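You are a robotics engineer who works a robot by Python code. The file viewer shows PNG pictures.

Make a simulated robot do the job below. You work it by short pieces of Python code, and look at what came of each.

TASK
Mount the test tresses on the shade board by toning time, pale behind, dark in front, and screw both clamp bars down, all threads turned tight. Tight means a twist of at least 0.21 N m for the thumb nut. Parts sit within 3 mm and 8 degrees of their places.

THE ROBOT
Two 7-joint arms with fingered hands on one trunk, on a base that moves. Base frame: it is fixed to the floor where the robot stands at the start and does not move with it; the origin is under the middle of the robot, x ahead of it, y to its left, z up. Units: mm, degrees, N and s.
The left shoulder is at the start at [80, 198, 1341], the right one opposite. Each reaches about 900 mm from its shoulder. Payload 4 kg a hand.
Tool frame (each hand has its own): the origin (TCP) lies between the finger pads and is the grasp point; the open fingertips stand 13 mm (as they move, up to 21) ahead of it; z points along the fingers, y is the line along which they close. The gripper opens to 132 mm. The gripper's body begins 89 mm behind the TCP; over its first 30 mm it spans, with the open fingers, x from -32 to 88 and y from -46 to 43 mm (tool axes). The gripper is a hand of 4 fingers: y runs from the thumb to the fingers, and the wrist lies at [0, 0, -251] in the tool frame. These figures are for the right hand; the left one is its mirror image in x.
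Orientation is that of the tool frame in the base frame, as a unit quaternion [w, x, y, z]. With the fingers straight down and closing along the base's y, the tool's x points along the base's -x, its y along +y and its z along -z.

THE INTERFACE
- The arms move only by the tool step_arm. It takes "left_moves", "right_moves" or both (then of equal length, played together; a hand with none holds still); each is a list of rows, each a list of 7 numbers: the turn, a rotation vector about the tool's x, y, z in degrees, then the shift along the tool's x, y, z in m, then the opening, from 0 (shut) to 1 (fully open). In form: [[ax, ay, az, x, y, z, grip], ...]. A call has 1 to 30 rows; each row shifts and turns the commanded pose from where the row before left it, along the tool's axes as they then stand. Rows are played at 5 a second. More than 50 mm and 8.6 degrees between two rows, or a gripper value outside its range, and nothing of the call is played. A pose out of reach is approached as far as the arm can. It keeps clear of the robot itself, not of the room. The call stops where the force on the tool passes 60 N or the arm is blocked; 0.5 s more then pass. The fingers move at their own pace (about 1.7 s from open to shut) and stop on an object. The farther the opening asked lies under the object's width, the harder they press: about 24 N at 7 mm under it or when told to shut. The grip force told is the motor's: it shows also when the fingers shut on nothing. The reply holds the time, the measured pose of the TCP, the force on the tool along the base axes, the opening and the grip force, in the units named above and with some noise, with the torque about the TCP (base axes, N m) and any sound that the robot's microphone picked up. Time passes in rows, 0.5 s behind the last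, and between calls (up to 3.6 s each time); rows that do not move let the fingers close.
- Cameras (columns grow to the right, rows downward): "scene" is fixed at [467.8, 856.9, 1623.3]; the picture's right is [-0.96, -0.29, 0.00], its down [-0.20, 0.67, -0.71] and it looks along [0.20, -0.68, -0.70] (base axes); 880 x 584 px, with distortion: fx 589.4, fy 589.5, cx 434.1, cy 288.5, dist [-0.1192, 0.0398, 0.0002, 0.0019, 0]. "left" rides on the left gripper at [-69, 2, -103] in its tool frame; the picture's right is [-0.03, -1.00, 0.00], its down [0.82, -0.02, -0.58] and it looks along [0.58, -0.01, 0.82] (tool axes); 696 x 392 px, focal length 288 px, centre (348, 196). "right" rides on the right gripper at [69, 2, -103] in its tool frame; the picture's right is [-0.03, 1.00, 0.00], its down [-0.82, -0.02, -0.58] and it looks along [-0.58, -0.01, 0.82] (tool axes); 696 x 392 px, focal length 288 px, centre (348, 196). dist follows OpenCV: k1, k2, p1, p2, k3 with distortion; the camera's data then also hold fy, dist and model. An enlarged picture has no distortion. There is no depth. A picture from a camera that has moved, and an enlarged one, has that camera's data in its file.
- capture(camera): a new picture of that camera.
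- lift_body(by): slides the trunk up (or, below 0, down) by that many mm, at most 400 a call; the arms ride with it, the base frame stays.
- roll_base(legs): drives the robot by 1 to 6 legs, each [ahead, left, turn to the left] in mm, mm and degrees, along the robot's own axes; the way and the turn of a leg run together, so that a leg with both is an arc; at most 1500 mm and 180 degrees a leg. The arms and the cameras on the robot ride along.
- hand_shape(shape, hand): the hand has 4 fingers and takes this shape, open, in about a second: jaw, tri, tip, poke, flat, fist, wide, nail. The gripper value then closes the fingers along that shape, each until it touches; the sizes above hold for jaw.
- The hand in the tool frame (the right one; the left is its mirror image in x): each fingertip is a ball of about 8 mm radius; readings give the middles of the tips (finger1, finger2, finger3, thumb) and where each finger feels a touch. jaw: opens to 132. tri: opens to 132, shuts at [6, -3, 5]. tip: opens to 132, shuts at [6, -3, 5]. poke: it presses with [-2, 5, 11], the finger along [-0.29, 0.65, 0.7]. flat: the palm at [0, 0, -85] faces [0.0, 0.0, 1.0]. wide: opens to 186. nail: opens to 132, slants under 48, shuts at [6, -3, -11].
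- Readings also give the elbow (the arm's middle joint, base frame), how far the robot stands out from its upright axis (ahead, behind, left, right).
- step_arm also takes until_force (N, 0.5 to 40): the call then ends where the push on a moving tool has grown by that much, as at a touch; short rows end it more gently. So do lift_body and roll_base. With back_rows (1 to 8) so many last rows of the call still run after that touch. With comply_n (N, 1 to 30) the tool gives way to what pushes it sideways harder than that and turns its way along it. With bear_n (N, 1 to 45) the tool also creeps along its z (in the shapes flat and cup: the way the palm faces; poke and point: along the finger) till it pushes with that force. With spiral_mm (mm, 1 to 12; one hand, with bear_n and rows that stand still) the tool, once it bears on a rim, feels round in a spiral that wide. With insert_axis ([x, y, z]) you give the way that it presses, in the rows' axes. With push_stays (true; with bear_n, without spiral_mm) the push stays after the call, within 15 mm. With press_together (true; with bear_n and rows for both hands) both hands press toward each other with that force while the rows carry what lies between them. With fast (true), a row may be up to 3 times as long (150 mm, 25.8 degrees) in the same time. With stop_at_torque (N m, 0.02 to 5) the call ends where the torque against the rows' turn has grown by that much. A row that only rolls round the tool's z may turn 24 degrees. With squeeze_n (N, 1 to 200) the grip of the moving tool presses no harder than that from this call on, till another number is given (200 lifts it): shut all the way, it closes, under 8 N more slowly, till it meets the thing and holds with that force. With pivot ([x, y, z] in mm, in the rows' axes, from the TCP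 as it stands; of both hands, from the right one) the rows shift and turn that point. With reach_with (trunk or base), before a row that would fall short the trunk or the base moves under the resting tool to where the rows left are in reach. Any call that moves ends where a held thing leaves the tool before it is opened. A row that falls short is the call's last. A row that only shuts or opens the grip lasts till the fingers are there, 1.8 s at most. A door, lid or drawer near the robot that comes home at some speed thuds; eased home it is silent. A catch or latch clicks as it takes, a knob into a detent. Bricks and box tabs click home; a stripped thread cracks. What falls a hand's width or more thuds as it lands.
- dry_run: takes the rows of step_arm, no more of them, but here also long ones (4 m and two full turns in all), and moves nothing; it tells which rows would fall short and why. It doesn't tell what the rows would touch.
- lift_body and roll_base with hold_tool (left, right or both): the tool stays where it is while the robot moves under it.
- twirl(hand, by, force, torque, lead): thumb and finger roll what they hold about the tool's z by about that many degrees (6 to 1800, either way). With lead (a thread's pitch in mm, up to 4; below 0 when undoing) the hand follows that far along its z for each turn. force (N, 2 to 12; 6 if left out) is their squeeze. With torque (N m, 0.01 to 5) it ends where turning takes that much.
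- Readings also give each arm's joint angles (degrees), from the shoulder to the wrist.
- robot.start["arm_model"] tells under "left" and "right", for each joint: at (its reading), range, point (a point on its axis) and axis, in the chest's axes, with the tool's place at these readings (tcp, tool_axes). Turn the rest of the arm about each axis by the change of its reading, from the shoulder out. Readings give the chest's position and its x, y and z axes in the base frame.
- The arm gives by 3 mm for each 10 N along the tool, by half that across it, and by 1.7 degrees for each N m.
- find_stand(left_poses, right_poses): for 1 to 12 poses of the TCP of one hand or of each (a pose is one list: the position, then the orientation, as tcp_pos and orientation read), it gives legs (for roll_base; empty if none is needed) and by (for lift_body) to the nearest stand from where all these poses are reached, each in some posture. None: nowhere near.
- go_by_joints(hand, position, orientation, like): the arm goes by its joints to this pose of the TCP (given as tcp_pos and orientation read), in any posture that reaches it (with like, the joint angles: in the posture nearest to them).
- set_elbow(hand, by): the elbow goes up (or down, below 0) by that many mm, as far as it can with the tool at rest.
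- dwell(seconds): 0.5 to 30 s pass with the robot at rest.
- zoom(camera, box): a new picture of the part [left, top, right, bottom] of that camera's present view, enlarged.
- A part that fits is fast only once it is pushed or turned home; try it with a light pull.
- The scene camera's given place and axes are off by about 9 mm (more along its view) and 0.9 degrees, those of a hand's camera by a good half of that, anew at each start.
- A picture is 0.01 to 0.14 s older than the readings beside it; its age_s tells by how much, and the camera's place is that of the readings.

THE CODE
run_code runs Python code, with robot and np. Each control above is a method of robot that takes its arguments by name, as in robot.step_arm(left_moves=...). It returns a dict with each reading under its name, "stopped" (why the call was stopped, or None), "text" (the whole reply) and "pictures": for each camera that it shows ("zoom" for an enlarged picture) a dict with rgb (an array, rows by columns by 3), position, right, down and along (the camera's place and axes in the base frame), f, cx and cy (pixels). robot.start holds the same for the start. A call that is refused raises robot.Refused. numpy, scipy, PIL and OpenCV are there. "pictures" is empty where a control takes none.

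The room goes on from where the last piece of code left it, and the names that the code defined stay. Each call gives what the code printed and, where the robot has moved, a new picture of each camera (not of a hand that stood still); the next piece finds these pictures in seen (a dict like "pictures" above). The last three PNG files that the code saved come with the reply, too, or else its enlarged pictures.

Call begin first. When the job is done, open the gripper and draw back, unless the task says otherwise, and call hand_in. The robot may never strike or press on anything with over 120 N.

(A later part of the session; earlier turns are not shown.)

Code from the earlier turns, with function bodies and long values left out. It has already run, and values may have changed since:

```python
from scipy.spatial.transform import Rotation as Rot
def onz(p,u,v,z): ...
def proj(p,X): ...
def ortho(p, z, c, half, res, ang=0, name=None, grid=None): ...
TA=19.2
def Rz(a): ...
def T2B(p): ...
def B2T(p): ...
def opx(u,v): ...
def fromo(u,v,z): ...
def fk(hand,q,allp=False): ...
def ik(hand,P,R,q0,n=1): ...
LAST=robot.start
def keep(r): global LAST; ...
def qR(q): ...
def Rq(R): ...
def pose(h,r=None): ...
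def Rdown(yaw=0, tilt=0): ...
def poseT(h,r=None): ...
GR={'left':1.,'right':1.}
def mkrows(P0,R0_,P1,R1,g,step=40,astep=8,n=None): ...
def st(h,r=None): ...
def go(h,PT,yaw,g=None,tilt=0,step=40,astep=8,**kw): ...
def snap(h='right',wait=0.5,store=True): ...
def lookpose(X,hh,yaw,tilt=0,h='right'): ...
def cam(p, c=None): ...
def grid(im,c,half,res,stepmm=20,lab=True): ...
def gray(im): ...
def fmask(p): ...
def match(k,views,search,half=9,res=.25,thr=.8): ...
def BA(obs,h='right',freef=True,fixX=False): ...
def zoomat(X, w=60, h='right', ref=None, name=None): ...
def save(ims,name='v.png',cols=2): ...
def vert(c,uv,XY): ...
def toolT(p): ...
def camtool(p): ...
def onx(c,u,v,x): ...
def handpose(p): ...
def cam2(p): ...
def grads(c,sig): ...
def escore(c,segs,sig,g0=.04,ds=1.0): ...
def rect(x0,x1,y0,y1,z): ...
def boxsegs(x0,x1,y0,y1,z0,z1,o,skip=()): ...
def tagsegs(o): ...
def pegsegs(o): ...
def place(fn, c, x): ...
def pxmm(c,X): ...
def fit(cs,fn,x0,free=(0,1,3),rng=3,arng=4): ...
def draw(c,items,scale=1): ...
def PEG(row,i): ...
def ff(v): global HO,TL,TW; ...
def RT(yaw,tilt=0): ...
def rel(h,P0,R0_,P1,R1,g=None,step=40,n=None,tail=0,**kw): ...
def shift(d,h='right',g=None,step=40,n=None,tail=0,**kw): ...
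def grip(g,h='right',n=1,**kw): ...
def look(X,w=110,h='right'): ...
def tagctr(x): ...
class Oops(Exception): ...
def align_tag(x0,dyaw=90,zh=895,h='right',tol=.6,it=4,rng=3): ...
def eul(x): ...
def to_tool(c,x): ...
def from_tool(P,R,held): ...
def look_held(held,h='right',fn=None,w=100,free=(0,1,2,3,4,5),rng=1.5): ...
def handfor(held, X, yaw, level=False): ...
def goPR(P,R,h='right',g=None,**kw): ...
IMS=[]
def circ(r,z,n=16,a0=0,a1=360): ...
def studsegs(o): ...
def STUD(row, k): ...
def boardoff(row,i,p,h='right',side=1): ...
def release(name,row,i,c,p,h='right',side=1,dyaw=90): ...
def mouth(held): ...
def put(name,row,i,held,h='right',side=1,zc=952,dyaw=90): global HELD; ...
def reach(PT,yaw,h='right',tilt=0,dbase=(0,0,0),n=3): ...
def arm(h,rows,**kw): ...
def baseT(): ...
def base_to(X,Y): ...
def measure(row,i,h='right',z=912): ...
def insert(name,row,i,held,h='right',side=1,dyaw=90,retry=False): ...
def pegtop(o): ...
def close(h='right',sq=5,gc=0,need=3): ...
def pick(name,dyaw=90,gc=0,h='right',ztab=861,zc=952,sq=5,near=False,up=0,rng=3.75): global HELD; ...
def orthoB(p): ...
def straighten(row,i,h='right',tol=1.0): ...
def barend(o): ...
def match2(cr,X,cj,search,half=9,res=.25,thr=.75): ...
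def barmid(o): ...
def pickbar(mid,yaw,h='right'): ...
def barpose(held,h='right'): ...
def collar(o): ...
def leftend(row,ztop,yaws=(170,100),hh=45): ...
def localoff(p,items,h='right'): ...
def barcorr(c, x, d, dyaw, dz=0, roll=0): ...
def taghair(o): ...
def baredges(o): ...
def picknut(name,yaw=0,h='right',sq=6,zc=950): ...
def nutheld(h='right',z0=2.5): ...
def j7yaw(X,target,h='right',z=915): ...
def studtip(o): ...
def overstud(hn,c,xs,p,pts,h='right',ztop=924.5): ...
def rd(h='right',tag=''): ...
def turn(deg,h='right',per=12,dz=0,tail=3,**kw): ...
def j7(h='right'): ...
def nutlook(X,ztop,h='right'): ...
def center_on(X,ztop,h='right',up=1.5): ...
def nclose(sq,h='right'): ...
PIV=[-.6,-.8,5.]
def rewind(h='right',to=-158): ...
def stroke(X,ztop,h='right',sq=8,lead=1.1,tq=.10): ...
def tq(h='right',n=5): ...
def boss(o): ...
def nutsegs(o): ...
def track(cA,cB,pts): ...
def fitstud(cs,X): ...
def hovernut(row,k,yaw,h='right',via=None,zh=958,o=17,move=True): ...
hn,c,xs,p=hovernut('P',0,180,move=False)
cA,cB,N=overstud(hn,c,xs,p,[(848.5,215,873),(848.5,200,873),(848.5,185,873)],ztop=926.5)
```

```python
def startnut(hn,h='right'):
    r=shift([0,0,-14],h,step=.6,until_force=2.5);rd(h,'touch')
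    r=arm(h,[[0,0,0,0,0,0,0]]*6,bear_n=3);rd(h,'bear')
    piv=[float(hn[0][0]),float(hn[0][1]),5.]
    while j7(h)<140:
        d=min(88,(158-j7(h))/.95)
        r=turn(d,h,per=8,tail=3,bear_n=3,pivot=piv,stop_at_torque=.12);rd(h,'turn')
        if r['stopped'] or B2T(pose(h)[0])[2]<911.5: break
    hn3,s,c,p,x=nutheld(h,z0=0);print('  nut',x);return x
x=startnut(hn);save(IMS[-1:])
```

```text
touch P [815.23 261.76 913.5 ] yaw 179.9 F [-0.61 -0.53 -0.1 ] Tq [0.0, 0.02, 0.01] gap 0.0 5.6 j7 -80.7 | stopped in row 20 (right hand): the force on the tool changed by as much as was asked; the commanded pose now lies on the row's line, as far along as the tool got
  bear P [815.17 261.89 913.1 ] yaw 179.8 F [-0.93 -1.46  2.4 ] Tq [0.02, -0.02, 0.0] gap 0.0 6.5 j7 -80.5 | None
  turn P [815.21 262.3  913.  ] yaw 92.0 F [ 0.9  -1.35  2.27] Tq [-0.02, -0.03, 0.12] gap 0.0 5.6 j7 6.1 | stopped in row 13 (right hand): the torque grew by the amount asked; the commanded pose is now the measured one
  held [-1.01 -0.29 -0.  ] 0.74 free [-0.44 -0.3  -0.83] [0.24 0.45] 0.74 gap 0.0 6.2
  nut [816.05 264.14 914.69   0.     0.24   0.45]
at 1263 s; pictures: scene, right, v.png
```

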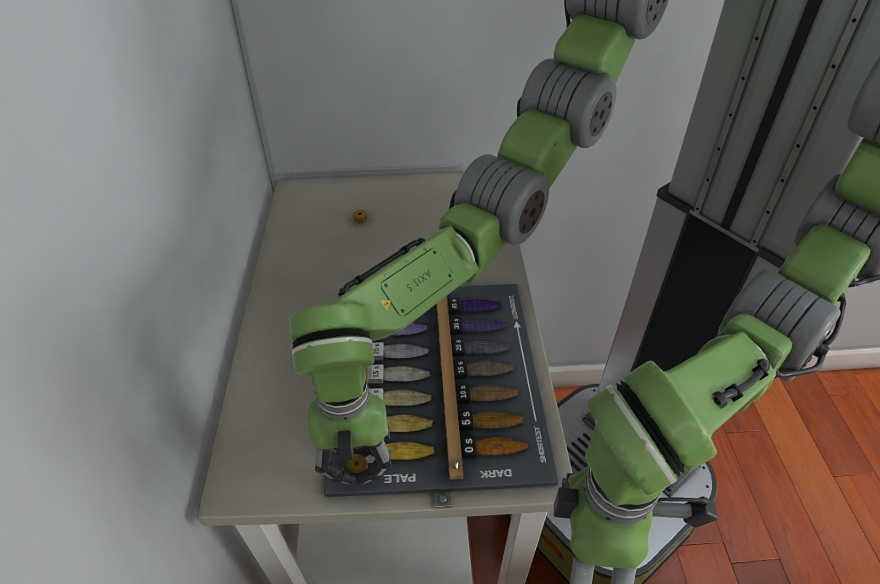

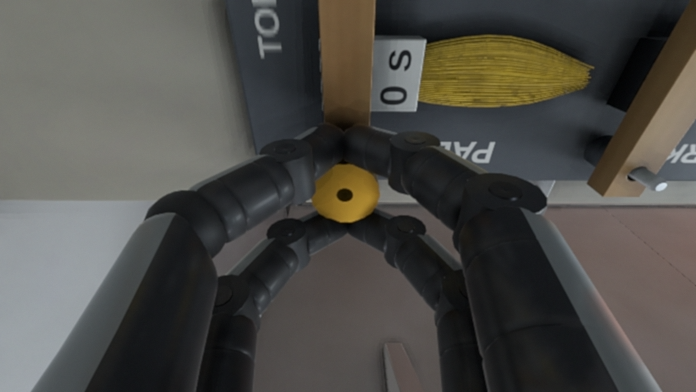

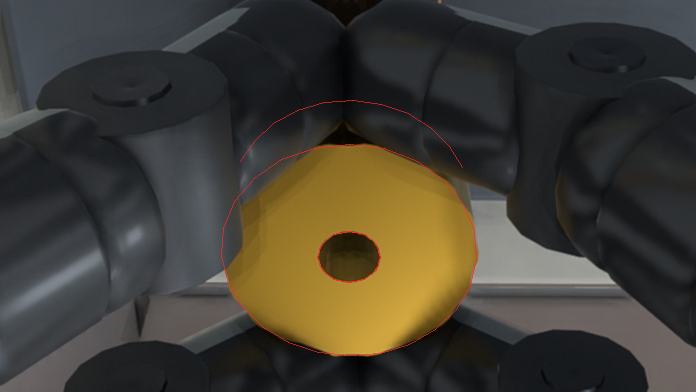

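```python
print(tq(n=3),LAST.get('right_touch'),LAST['right_fingertips'])
r=turn(-5,per=3,tail=1,pivot=PIV);r=shift([0,0,.8]);grip(.3,n=2);shift([0,0,12])
XL=STUD('P',0)+[-.7,1.5,0]
x,s,c=nutlook(XL,915);print(x,s,c['P']);a=draw(c,[(nutsegs,x),(studtip,[x[0],x[1],873,0])])
r=go('right',[820,130,965],90,step=25)
Rl=Rz(25)@Rot.from_euler('x',-42,degrees=True).as_matrix()@RT(90);print(Rl[:,2])
P0,R0_=pose('left');rows=mkrows(B2T(P0),Rz(-TA)@R0_,np.array([745,355,925.]),Rl,1.0,20,6)
print(len(rows),robot.dry_run(left_moves=rows)['text'][:300])
r=arm('left',rows);st('left');print(B2T(LAST['left_elbow']))
c=look([817,262,900],55,'left');print(c['position'])
save([a,c,draw(c,[(boss,[816.2,262.5,915,0]),(barend,[817,262,897,90])])])
```

```text
(array([-0.  , -0.06,  0.09]), array([ 1.  , -1.07,  0.47])) [[14.5, 3.7, 5.6], [-15.0, 2.0, 3.6], [-14.7, -4.2, 5.1], [14.4, -4.6, 8.8]] [[18.3, 6.4, 4.0], [-18.5, 6.5, 4.1], [-18.0, -6.1, 4.3], [19.8, -5.4, 4.8]]
[816.21 263.38 914.95   0.  ] 0.8160189905121296 [815.23 263.81 926.27]
[ 0.28 -0.61 -0.74]
12 left hand would fall short: row 10, 11, 12 (row 10: joint 5 at its end (1 is at the shoulder); short by 17.0 mm and 6.0 degrees; another posture of the arm reaches the last pose; with reach_with the robot looks for a place from which the rows are in reach)
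left fingertips at the last pose, as now be
left T [699.03 372.64 945.3 ] ypr [125.   -16.33 -27.72] F [ 0.56 -0.51  0.1 ] gap 130.8 gf 0.1 q [3.0, 27.2, 23.1, 54.5, 163.7, 133.7, -39.7]
[ 386.08  298.01 1116.9 ]
[ 637.08  466.39 1001.13]
at 1273 s; pictures: scene, right, left, v.png
```

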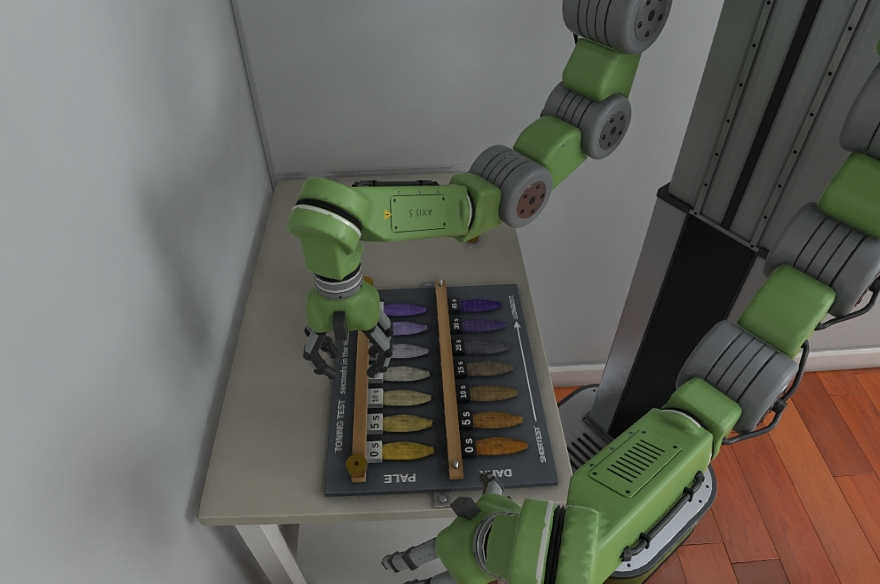

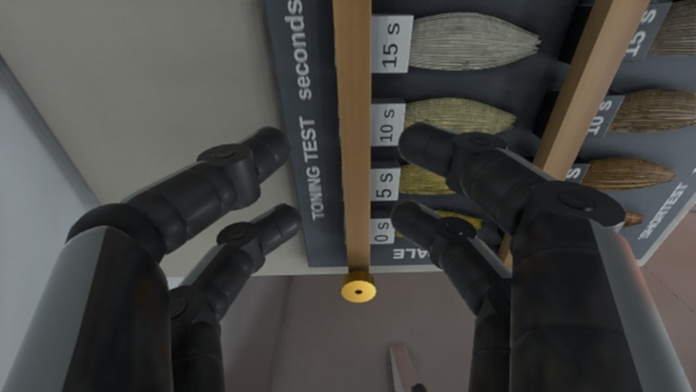

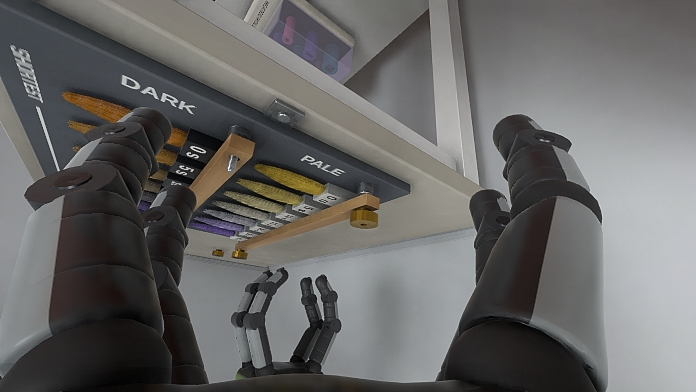

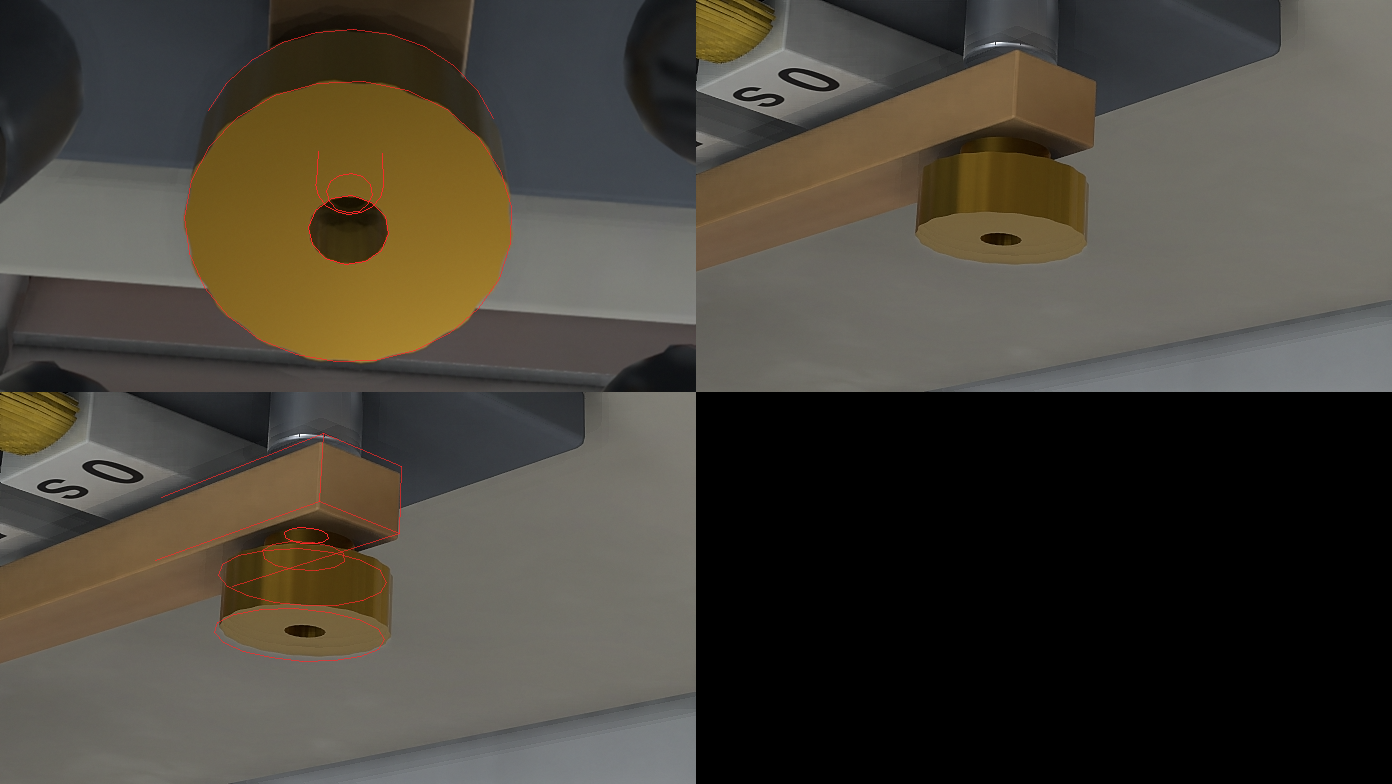

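```python
cS=look([812,250,890],60,'left')
def colonly(o):
    a=np.degrees(np.arctan2(o[1],o[0]));return circ(8,0,8,a-70,a+70)+[((8*np.cos(t),8*np.sin(t),0),(8*np.cos(t),8*np.sin(t),8)) for t in np.radians([a-90,a+90])]
def barcorner(o): return [((13,9,0),(13,-9,0)),((13,9,-12),(13,-9,-12)),((13,9,0),(13,9,-12)),((13,-9,0),(13,-9,-12)),((13,9,0),(-25,9,0)),((13,9,-12),(-25,9,-12))]
def side(cS,X):
    xc,s=fit(cS,colonly,[*X,0],free=(0,1),rng=3);print('collar',xc[:3]-X,round(s,2))
    xb,s=max([fit(cS,barcorner,[xc[0]+.5,xc[1],897+d,90],free=(0,1,2),rng=0) for d in(-1,1,3)],key=lambda a:a[1]);print('bar',xb[:3]-xc[:3],round(s,2))
    return xc,xb
xc,xb=side(cS,STUD('P',0))
im=draw(cS,[(colonly,xc),(barcorner,xb)],2)
save([im[::-1,::-1].copy()])
```

```text
collar [1.27 0.28 0.  ] 0.57
bar [-0.77 -0.06 25.16] 0.73
at 1274 s; pictures: scene, v.png
```

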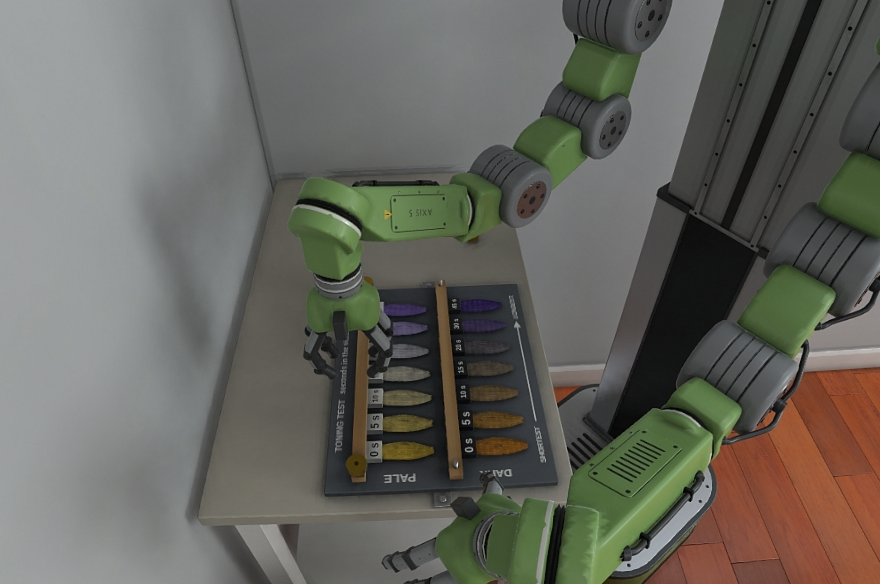

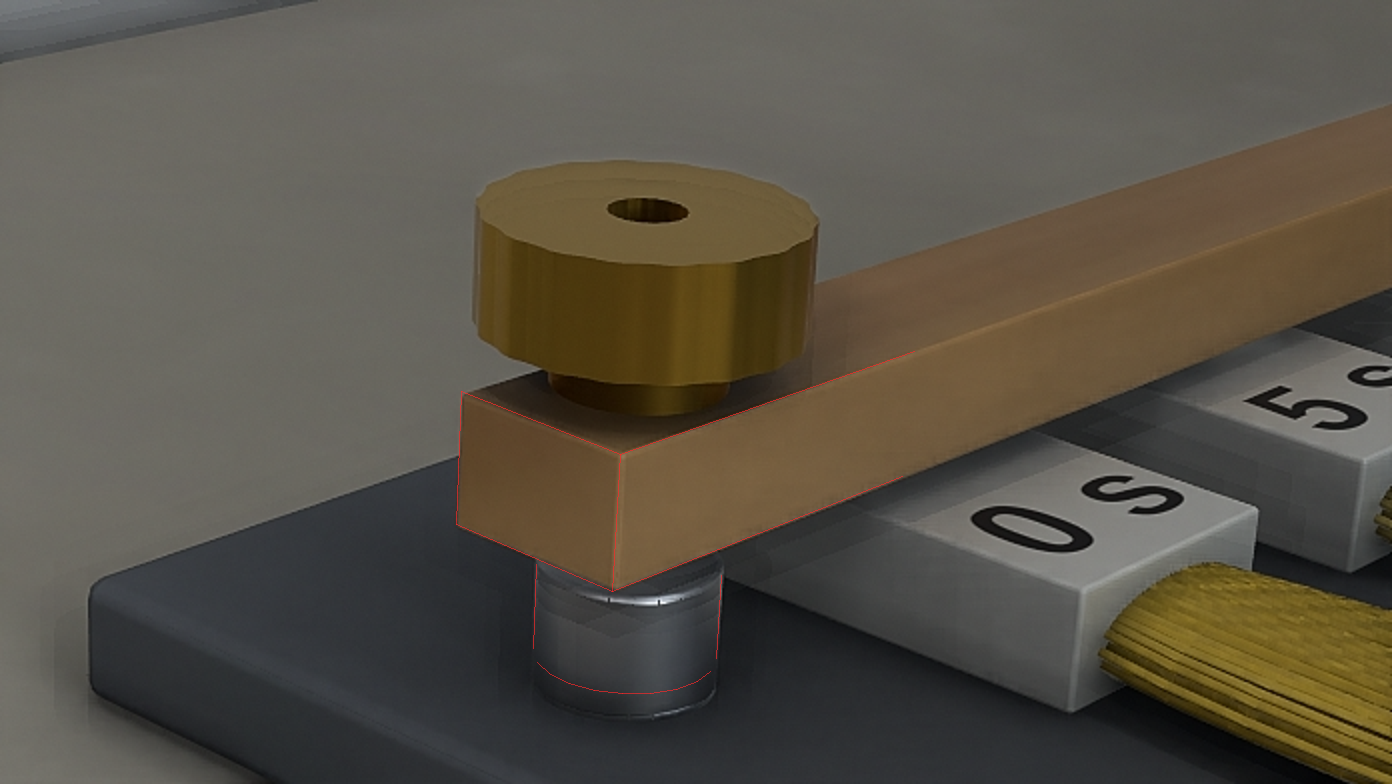

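```python
import inspect
IMS=[]
print(reach([817,-86.6,914],0), reach([817,-86.6,914],90), reach([817,-86.6,914],-90))
XR=STUD('P',1);XL=STUD('P',0);print(XR,XL)
goPR([XR[0],XR[1],950],RT(60),'right',g=.22,step=30)
st('right')
x,s,c=nutlook(XR,911.5);print(x,s)
IMS.append(draw(c,[(nutsegs,x)]))
cl=look([812,250,890],60,'left');IMS.append(cl['rgb'][::-1,::-1])
save(IMS)
```

```text
(0.0, array([ 23.,  -6.,  39.,  85., 108., 162.,  30.])) (0.0, array([ 23., -16.,  59.,  69., 121., 146., -47.])) (0.0, array([ 23.,  -5.,  37.,  86., 107., 163., 119.]))
[817.18 -86.6  873.  ] [816.63 261.4  873.  ]
right T [816.5  -88.54 950.7 ] ypr [60.18  0.11 -0.04] F [0.45 0.37 0.4 ] gap 29.4 gf 0.1 q [23.3, -19.5, 69.5, 64.1, 117.2, 151.1, -21.0]
[816.55 -87.29 910.86   0.  ] 0.7657775217882761
at 1277 s; pictures: scene, right, v.png
```

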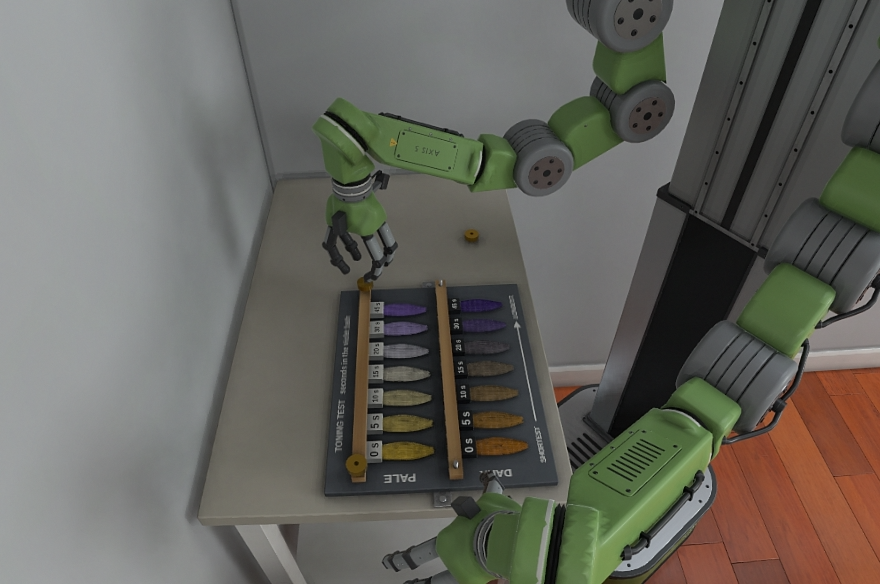

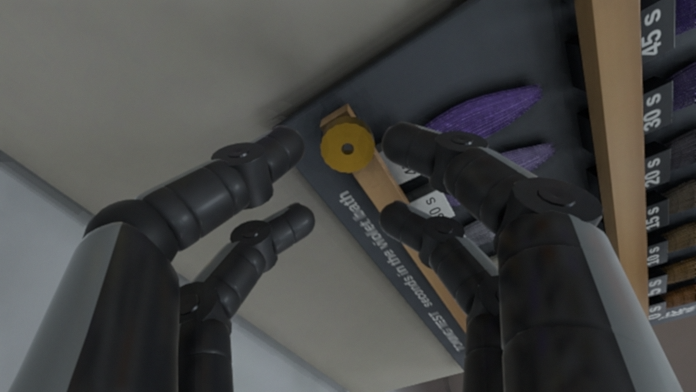

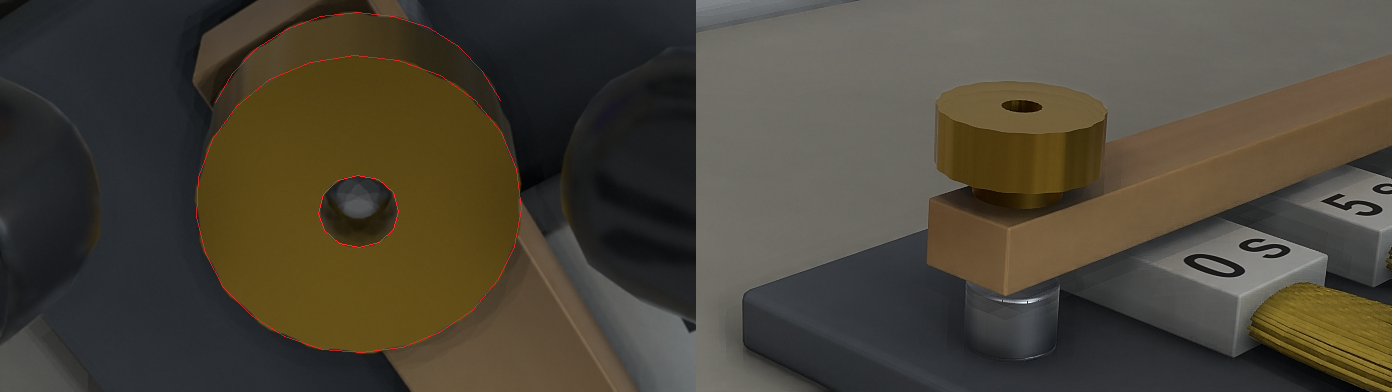

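```python
shift([0,0,25],'right',step=15)
for sh in ['tip','tri']:
    r=keep(robot.hand_shape(shape=sh,hand='right'));GR['right']=1.
    print(sh,r['right_finger_gap'],r['right_fingertips'])
    for g in (.4,.3,.22,.15):
        r=grip(g,'right',n=2);print(g,r['right_finger_gap'],r['right_fingertips'])
    IMS.append(robot.capture(camera='right')['pictures']['right']['rgb'])
save(IMS[-2:])
```

```text
tip 119.9 [[17.6, 71.3, 5.5], [-18.1, 69.5, 5.6], [-18.3, -72.6, 4.5], [18.4, -71.2, 5.7]]
0.4 53.2 [[18.1, 33.6, 5.2], [-18.6, 33.9, 5.0], [-17.8, -34.3, 4.3], [18.5, -35.4, 5.3]]
0.3 41.0 [[17.5, 27.2, 5.6], [-17.5, 29.1, 5.5], [-18.0, -27.7, 5.7], [18.3, -27.8, 5.1]]
0.22 28.3 [[18.2, 19.8, 5.4], [-17.6, 20.2, 5.2], [-18.2, -19.5, 5.0], [18.3, -22.4, 5.4]]
0.15 19.8 [[18.2, 17.2, 5.2], [-18.8, 17.1, 4.4], [-18.4, -17.9, 5.7], [17.9, -17.2, 5.2]]
tri 120.8 [[18.1, 70.7, 6.3], [-17.5, 72.6, 6.4], [-17.8, -71.7, 5.7], [17.2, -70.5, 6.6]]
0.4 53.0 [[18.3, 33.8, 5.4], [-17.5, 34.3, 5.0], [-17.6, -34.1, 5.4], [18.2, -34.8, 5.2]]
0.3 40.3 [[18.2, 27.4, 5.4], [-18.6, 28.1, 4.7], [-18.3, -27.7, 5.6], [17.1, -27.8, 5.4]]
0.22 28.1 [[17.7, 22.0, 4.6], [-18.5, 21.0, 5.3], [-18.4, -22.6, 4.9], [18.2, -21.8, 5.8]]
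0.15 18.6 [[18.1, 16.7, 4.8], [-17.9, 16.9, 4.6], [-18.3, -16.4, 5.6], [18.1, -18.4, 5.7]]
at 1293 s; pictures: scene, right, v.png
```

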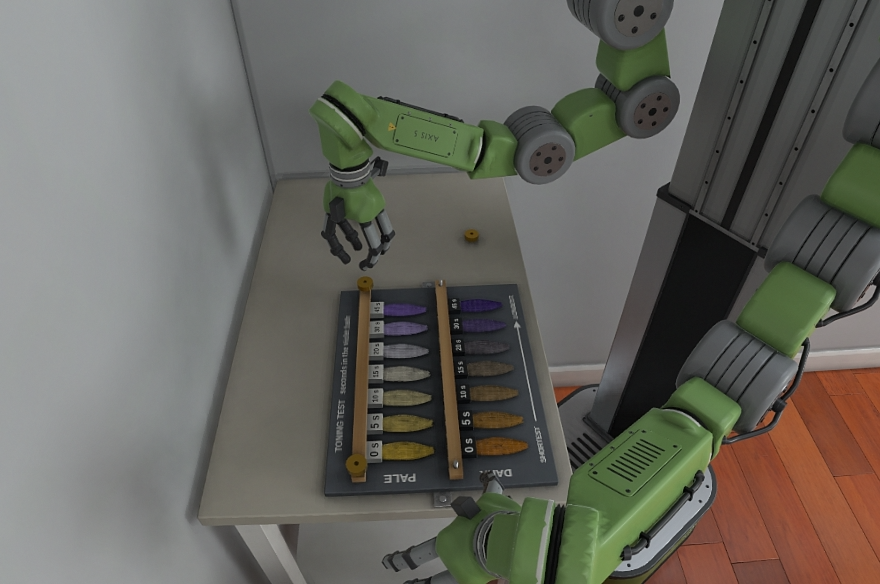

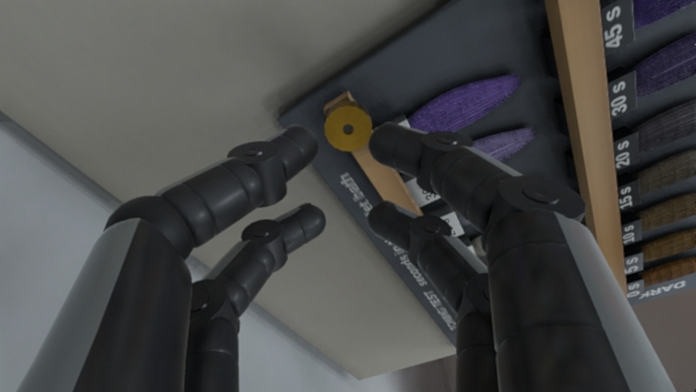

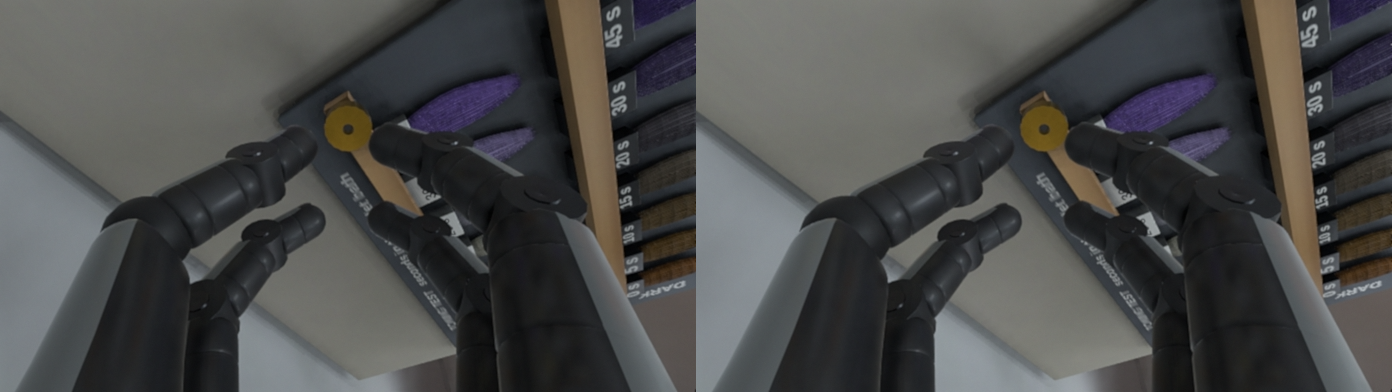

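```python
r=keep(robot.hand_shape(shape='jaw',hand='right'));GR['right']=1.
grip(.22,'right',n=2)
turn((110-j7())/.93,per=23,tail=1);st('right')
XR=np.array([816.55,-87.3,873])
P,e=poseT('right');R=RT(e[0])
goPR([XR[0],XR[1],930],R,'right',step=12,tail=1)
x,s,c=nutlook(XR,911);print(x,s)
rel('right',c['P'],c['R'],x[:3]+[0,0,6],R,step=6)
x,c=center_on(XR,911,up=1.8);IMS=[draw(c,[(nutsegs,x)])]
t0,f0=tq();print('free',t0,f0)
r=nclose(14);rd();print(r['right_fingertips'],r.get('right_touch'))
t,f=tq();print('closed',t,f)
for k in range(5):
    r=turn(-4,per=4,tail=1,pivot=PIV);t,f=tq(n=3);print(k,round(j7(),1),t-t0,f)
IMS.append(look([812,250,890],60,'left')['rgb'][::-1,::-1]);save(IMS)
```

```text
right T [817.76 -86.44 974.3 ] ypr [-81.87   0.12  -0.4 ] F [-0.03 -0.09 -0.4 ] gap 28.3 gf 0.0 q [23.0, -21.7, 76.8, 58.8, 116.9, 151.1, 121.2]
[816.36 -87.17 910.73   0.  ] 0.717607253611598
  nut [816.04 -86.34 910.81] 0.72 err [-0.52  0.05  0.25]
free [0.01 0.   0.01] [-0.06  0.02 -0.12]
   P [817.2  -87.73 910.7 ] yaw -81.7 F [-0.51 -0.12 -0.08] Tq [-0.03, -0.04, 0.0] gap 0.0 10.4 j7 130.4 | None
[[18.5, 7.3, 5.4], [-18.1, 5.0, 3.8], [-18.1, -6.5, 5.1], [18.3, -4.6, 5.2]] [None, [-16.1, 0.7, 4.4], None, None]
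closed [-0.02  0.01 -0.01] [ 0.7  -2.46  0.04]
0 126.2 [-0.03 -0.01 -0.04] [ 2.5  -0.57  0.63]
1 122.1 [-0.02 -0.02 -0.08] [3.83 0.43 0.27]
2 118.7 [-0.03 -0.03 -0.05] [ 4.1  -1.53  0.37]
3 115.0 [-0.01 -0.04 -0.1 ] [ 4.67 -2.2   0.2 ]
4 111.4 [-0.03 -0.02 -0.15] [ 3.8  -1.37  0.3 ]
at 1322 s; pictures: scene, right, v.png
```

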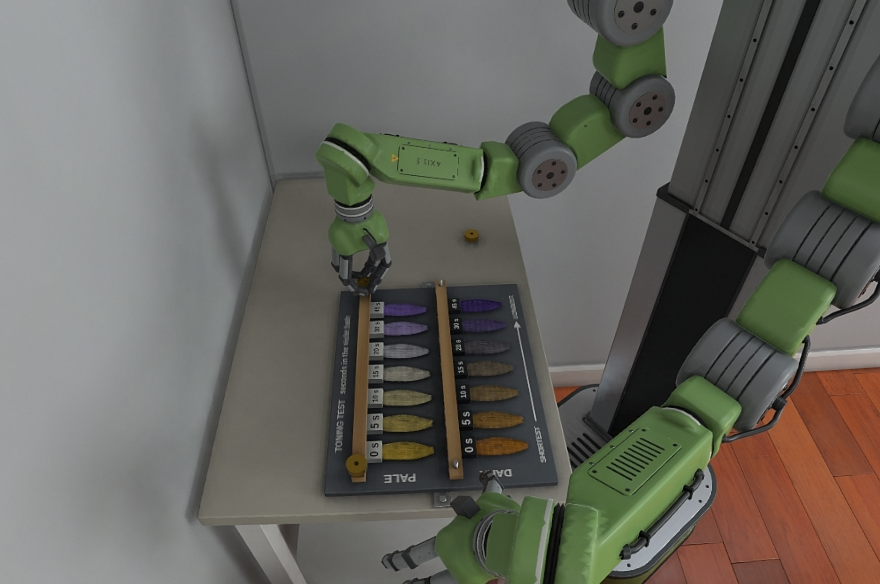

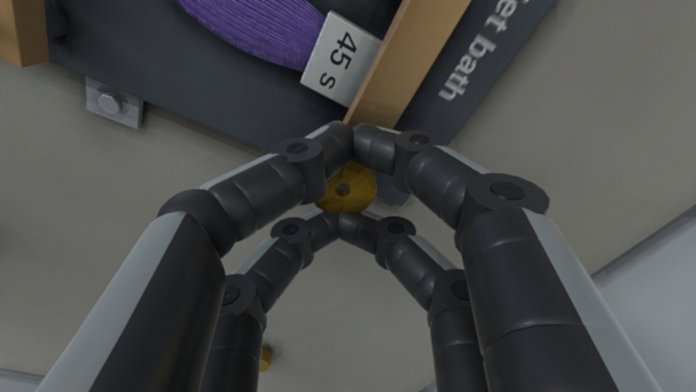

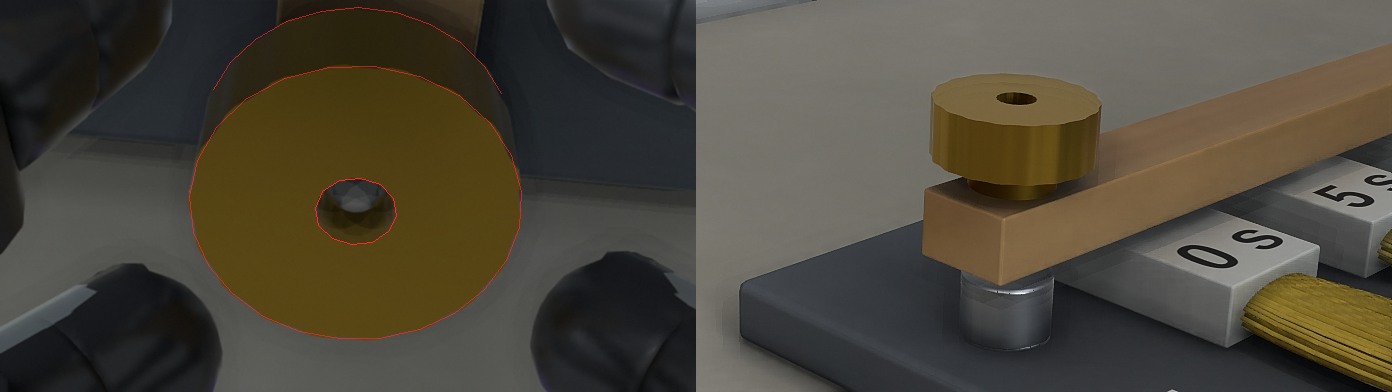

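```python
grip(.32,'right',n=3);shift([0,0,3],'right');rd()
def center2(X,ztop,h='right',up=1.5,ox=18.,oy=0.,maxk=4):
    for k in range(maxk):
        x,s,c=nutlook(X,ztop,h)
        if s<.42: save([draw(c,[(nutsegs,x)])]);raise Oops('nut fit')
        R=RT(np.degrees(np.arctan2(-c['R'][1,0],-c['R'][0,0])))
        P=x[:3]+[0,0,up]-R@[ox,oy,0];e=P-c['P']
        if np.abs(e[:2]).max()<.6 and abs(e[2])<.8: break
        if k<maxk-1: rel(h,c['P'],c['R'],P,R,step=6,tail=1)
    print('  nut',x[:3],round(s,2),'err',e);return x,c
grip(.34,'right',n=2)
x,c=center2(XR,911,up=1.8,ox=17.8,oy=-.5);IMS=[draw(c,[(nutsegs,x)])]
t0,f0=tq();print('free',t0,f0)
r=nclose(12);rd();print(r['right_fingertips'],r.get('right_touch'))
t,f=tq();print('closed',t,f)
IMS.append(look([XR[0],XR[1],908],80)['rgb']);save(IMS)
```

```text
P [816.04 -87.43 915.5 ] yaw -61.8 F [-0.19  0.07 -0.2 ] Tq [0.03, 0.0, -0.02] gap 43.4 0.1 j7 110.8 | None
  nut [816.8 -87.4 910.1] 0.74 err [-0.3  -0.24 -0.7 ]
free [-0.   -0.01 -0.01] [-0.36 -0.04  0.28]
   P [ 825.42 -102.77  912.1 ] yaw -61.8 F [1.05 0.45 0.02] Tq [0.0, 0.02, 0.06] gap 16.4 11.8 j7 109.3 | None
[[18.4, 18.2, 4.9], [-17.7, 4.5, 5.4], [-17.3, -5.2, 3.8], [19.3, -20.2, 4.5]] [[17.7, 14.0, 5.1], None, None, [18.8, -14.7, 5.0]]
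closed [ 0.   -0.03  0.02] [ 0.42  1.1  -0.34]
at 1336 s; pictures: scene, right, v.png
```

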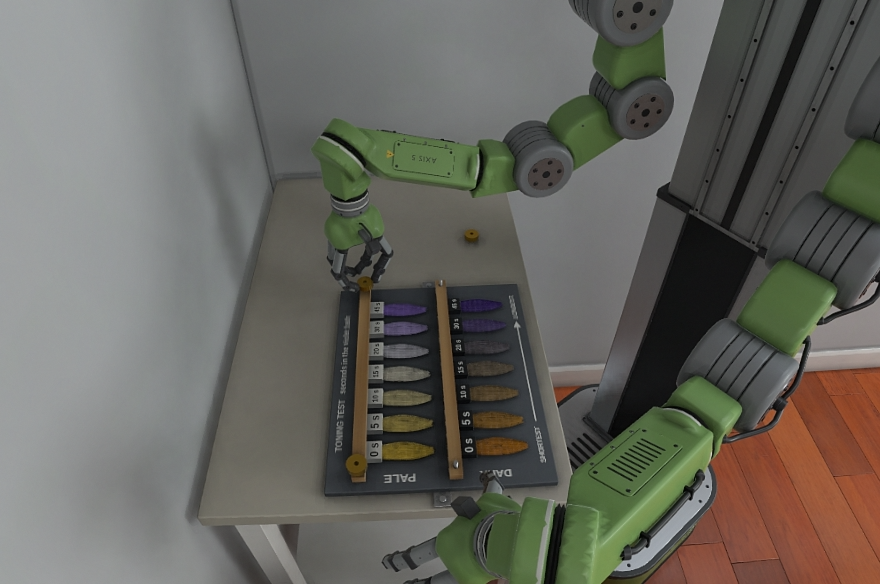

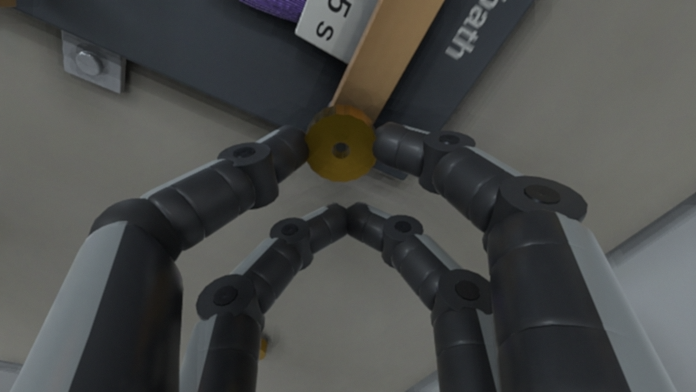

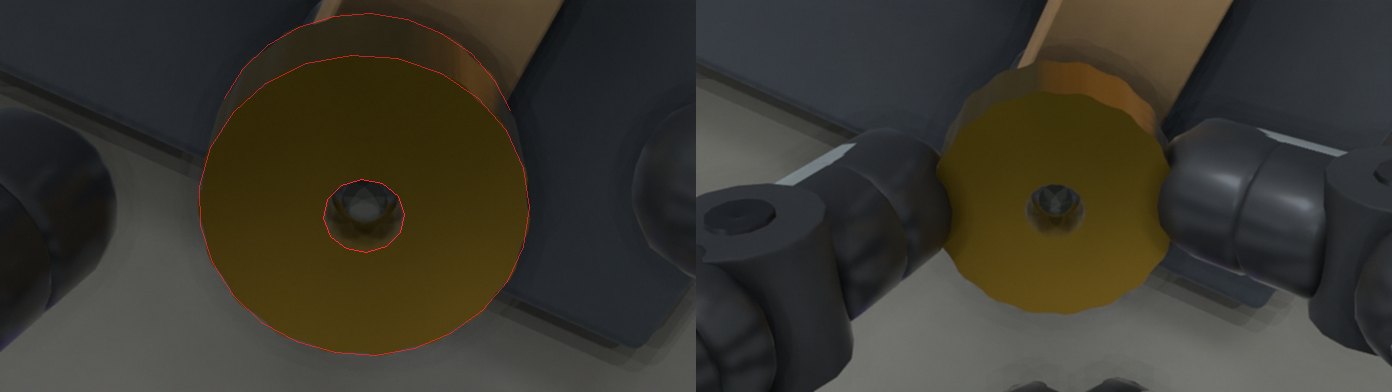

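```python
PV2=[18.,-.5,5.]
def tqn(h='right',n=4,pv=PV2):
    # torque about nut axis (vertical, + = resists tightening), force in T
    t,f=tq(h,n);P,R=pose(h);rr=R@np.array(pv)/1000
    return t-np.cross(rr,f),B2T(f)
r=nclose(20);rd();print(r['right_fingertips'],r.get('right_touch'))
print('closed',*tqn())
for k in range(8):
    r=turn(-4,per=4,tail=1,pivot=PV2);t,f=tqn(n=3);print(k,round(j7(),1),np.round(t,3),f,LAST['right_touch'][0],LAST['right_touch'][3])
IMS=[look([XR[0],XR[1],908],80)['rgb'],look([812,250,890],60,'left')['rgb'][::-1,::-1]];save(IMS)
```

```text
P [ 825.32 -102.74  912.3 ] yaw -61.8 F [1.47 1.29 0.07] Tq [-0.04, -0.06, 0.0] gap 16.0 19.5 j7 109.2 | None
[[18.4, 18.2, 4.9], [-18.4, 5.3, 3.8], [-17.3, -5.2, 3.8], [19.1, -20.1, 4.8]] [[17.9, 12.9, 4.8], None, None, [19.5, -15.0, 4.2]]
closed [-0.03 -0.05  0.07] [2.58 2.09 0.05]
0 105.5 [-0.03 -0.03 -0.04] [2.5  0.79 0.03] [17.8, 13.1, 4.9] [19.0, -15.0, 3.9]
1 102.2 [-0.03 -0.05 -0.13] [ 2.15  0.59 -0.03] [18.0, 13.5, 5.3] [18.8, -15.3, 5.0]
2 98.8 [-0.03 -0.04 -0.15] [ 1.48  1.32 -0.53] [19.4, 12.1, 4.7] [19.0, -14.8, 5.1]
3 94.8 [-0.03 -0.07 -0.15] [2.65 1.44 0.27] [18.8, 12.8, 5.5] [18.9, -14.0, 5.7]
4 91.2 [-0.02 -0.06 -0.14] [ 2.32  1.8  -0.03] [19.1, 13.0, 4.6] [19.3, -13.9, 5.2]
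5 88.7 [-0.02 -0.08 -0.16] [ 3.03  1.41 -0.23] [19.9, 13.2, 5.0] [19.5, -13.7, 5.6]
6 84.9 [-0.01 -0.05 -0.13] [ 2.26  1.44 -0.17] [18.3, 13.1, 4.7] [18.8, -14.2, 5.5]
7 81.2 [-0.02 -0.05 -0.12] [2.4 0.4 0.2] [18.7, 12.4, 5.6] [18.2, -15.0, 5.7]
at 1358 s; pictures: scene, right, v.png
```

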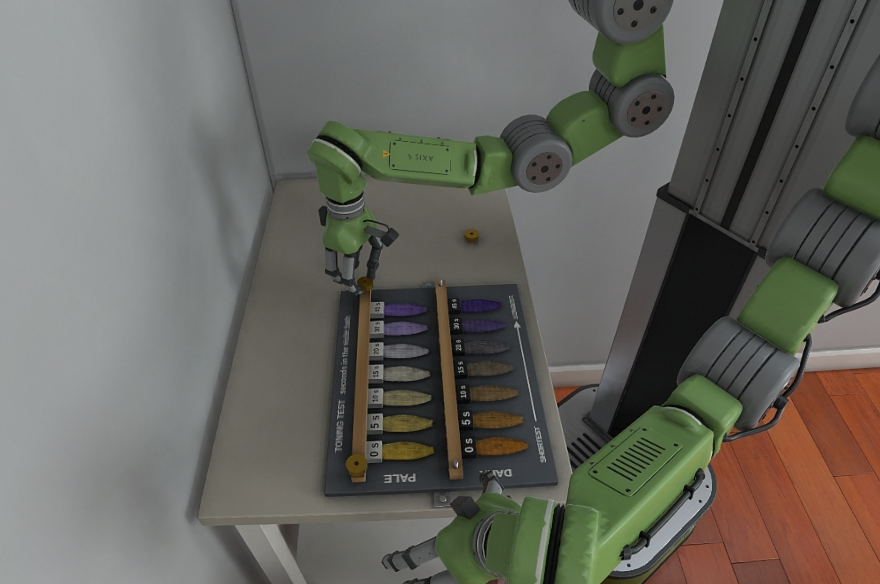

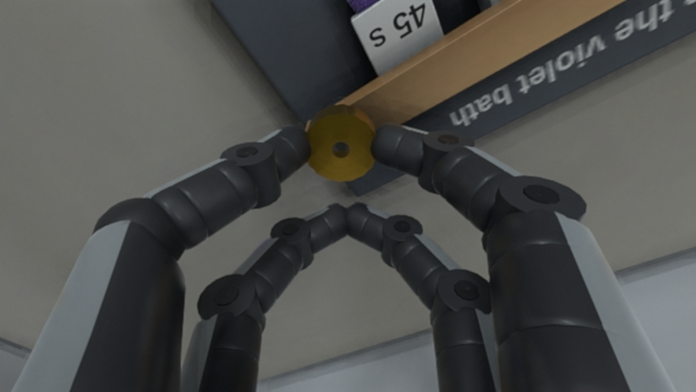

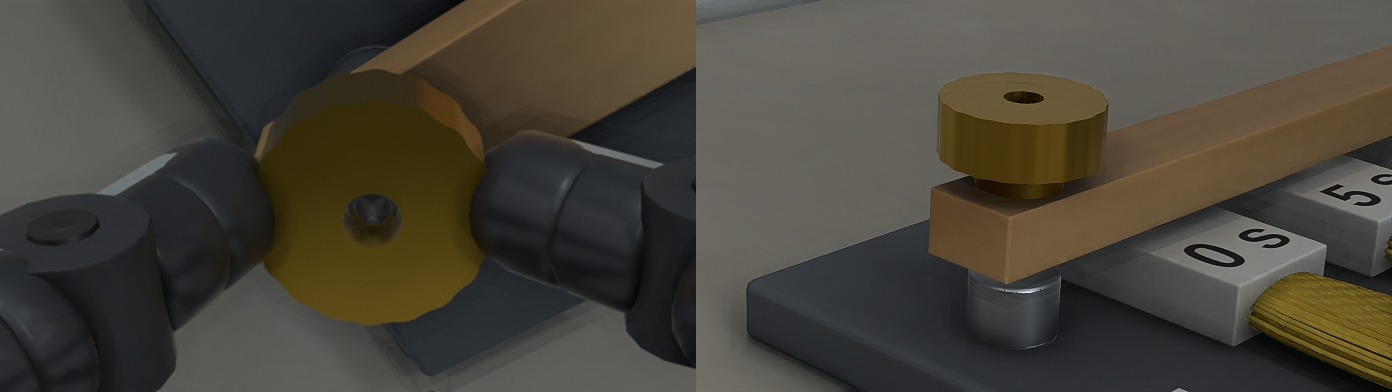

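```python
IMS=[]
for k in range(6):
    r=turn(-15,per=5,dz=-.04,tail=1,pivot=PV2);t,f=tqn(n=3);print(k,round(j7(),1),np.round(t,3),f,LAST['right_touch'][0],LAST['right_touch'][3],poseT('right')[0][2])
    if k in(2,5): IMS+=[look([XR[0],XR[1],908],80)['rgb'],look([812,250,890],60,'left')['rgb'][::-1,::-1]]
save(IMS)
```

```text
0 68.0 [-0.01 -0.04 -0.07] [1.14 2.78 0.2 ] [17.6, 13.3, 4.3] [19.1, -14.2, 4.6] 913.1
1 53.9 [ 0.01 -0.04 -0.07] [ 2.44  2.04 -0.77] [17.4, 13.1, 5.3] [18.2, -14.6, 4.8] 912.3
2 40.3 [ 0.01 -0.03 -0.07] [1.27 2.42 0.  ] [18.6, 11.9, 5.3] [18.7, -15.1, 4.7] 912.7
3 27.5 [ 0.   -0.04 -0.07] [ 0.03  2.21 -1.23] [18.1, 12.3, 5.3] [18.4, -15.0, 4.8] 912.4
4 13.8 [ 0.02 -0.03 -0.05] [-0.68  2.21 -0.4 ] [18.7, 11.3, 5.1] [18.4, -14.8, 4.9] 912.7
5 -0.3 [ 0.02 -0.02 -0.03] [-1.49  2.11 -0.17] [18.8, 12.7, 4.7] [18.3, -15.3, 5.3] 912.2
at 1376 s; pictures: scene, right, v.png
```

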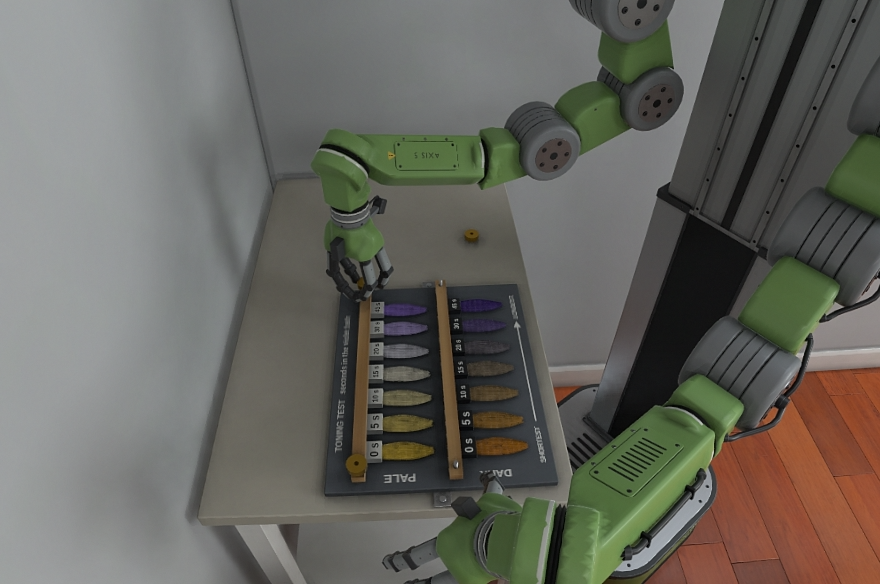

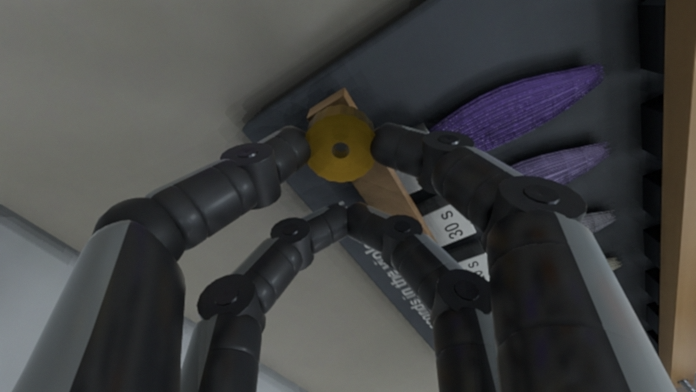

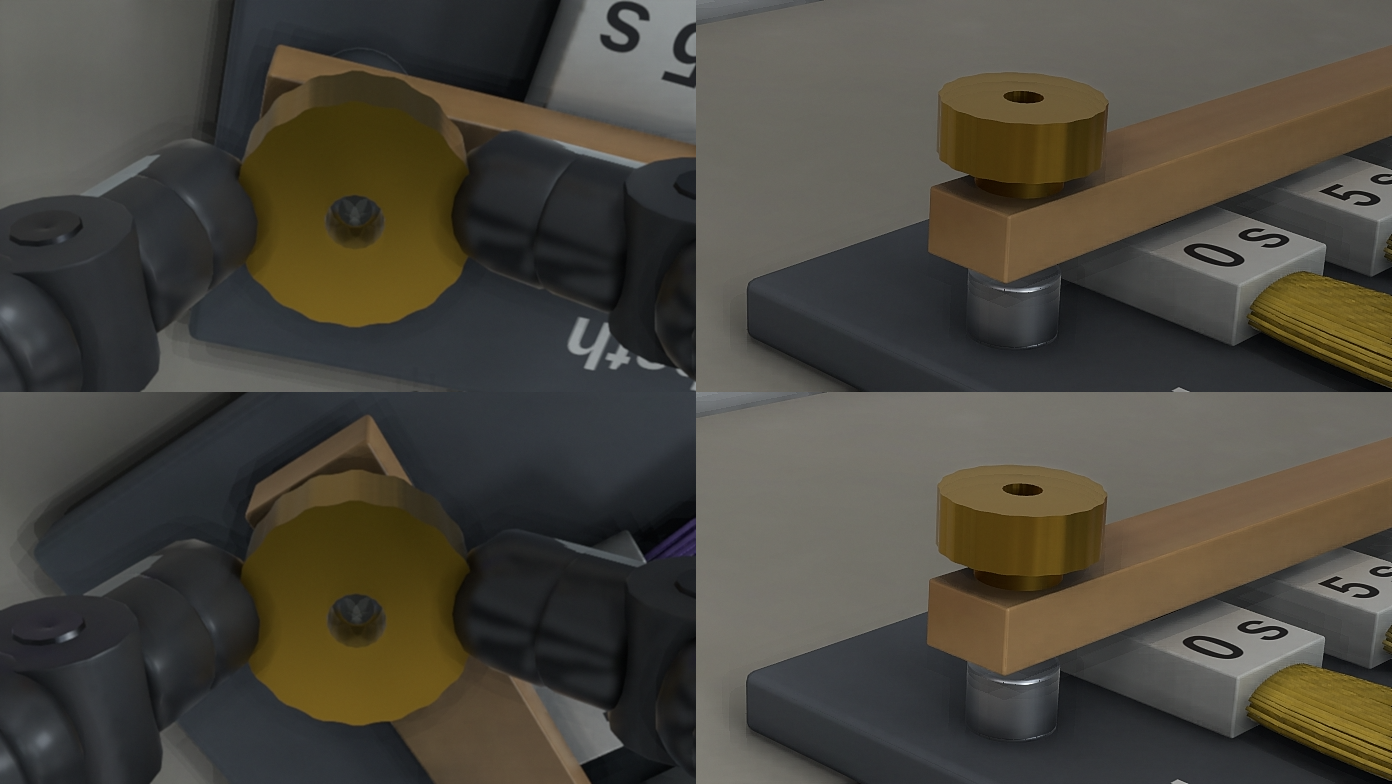

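```python
IMS=[]
for k in range(5):
    r=turn(-30,per=6,dz=-.08,tail=1,pivot=PV2);t,f=tqn(n=3);print(k,round(j7(),1),np.round(t,3),f,LAST['right_touch'][0],LAST['right_touch'][3],poseT('right')[0][2])
    if k in(2,4): IMS+=[look([XR[0],XR[1],908],80)['rgb'],look([812,250,890],60,'left')['rgb'][::-1,::-1]]
save(IMS)
```

```text
0 -28.3 [ 0.02 -0.02 -0.03] [-0.4   1.2  -0.43] [17.4, 11.7, 4.6] [17.7, -15.5, 5.0] 912.9
1 -59.2 [ 0.05 -0.01 -0.05] [-0.19  0.28  0.3 ] [18.1, 12.3, 5.0] [18.8, -15.5, 5.0] 914.3
2 -91.2 [ 0.03  0.01 -0.01] [-1.03 -2.04  0.17] [17.9, 12.0, 4.9] [17.9, -15.2, 5.0] 913.9
3 -123.0 [ 0.01 -0.   -0.02] [ 0.3  -1.87 -0.13] [17.6, 11.8, 5.6] [19.5, -15.6, 5.5] 913.7
4 -153.5 [ 0.    0.02 -0.05] [ 0.23 -1.56  0.23] [18.0, 12.0, 4.6] [19.4, -14.9, 4.8] 914.0
at 1394 s; pictures: scene, right, v.png
```

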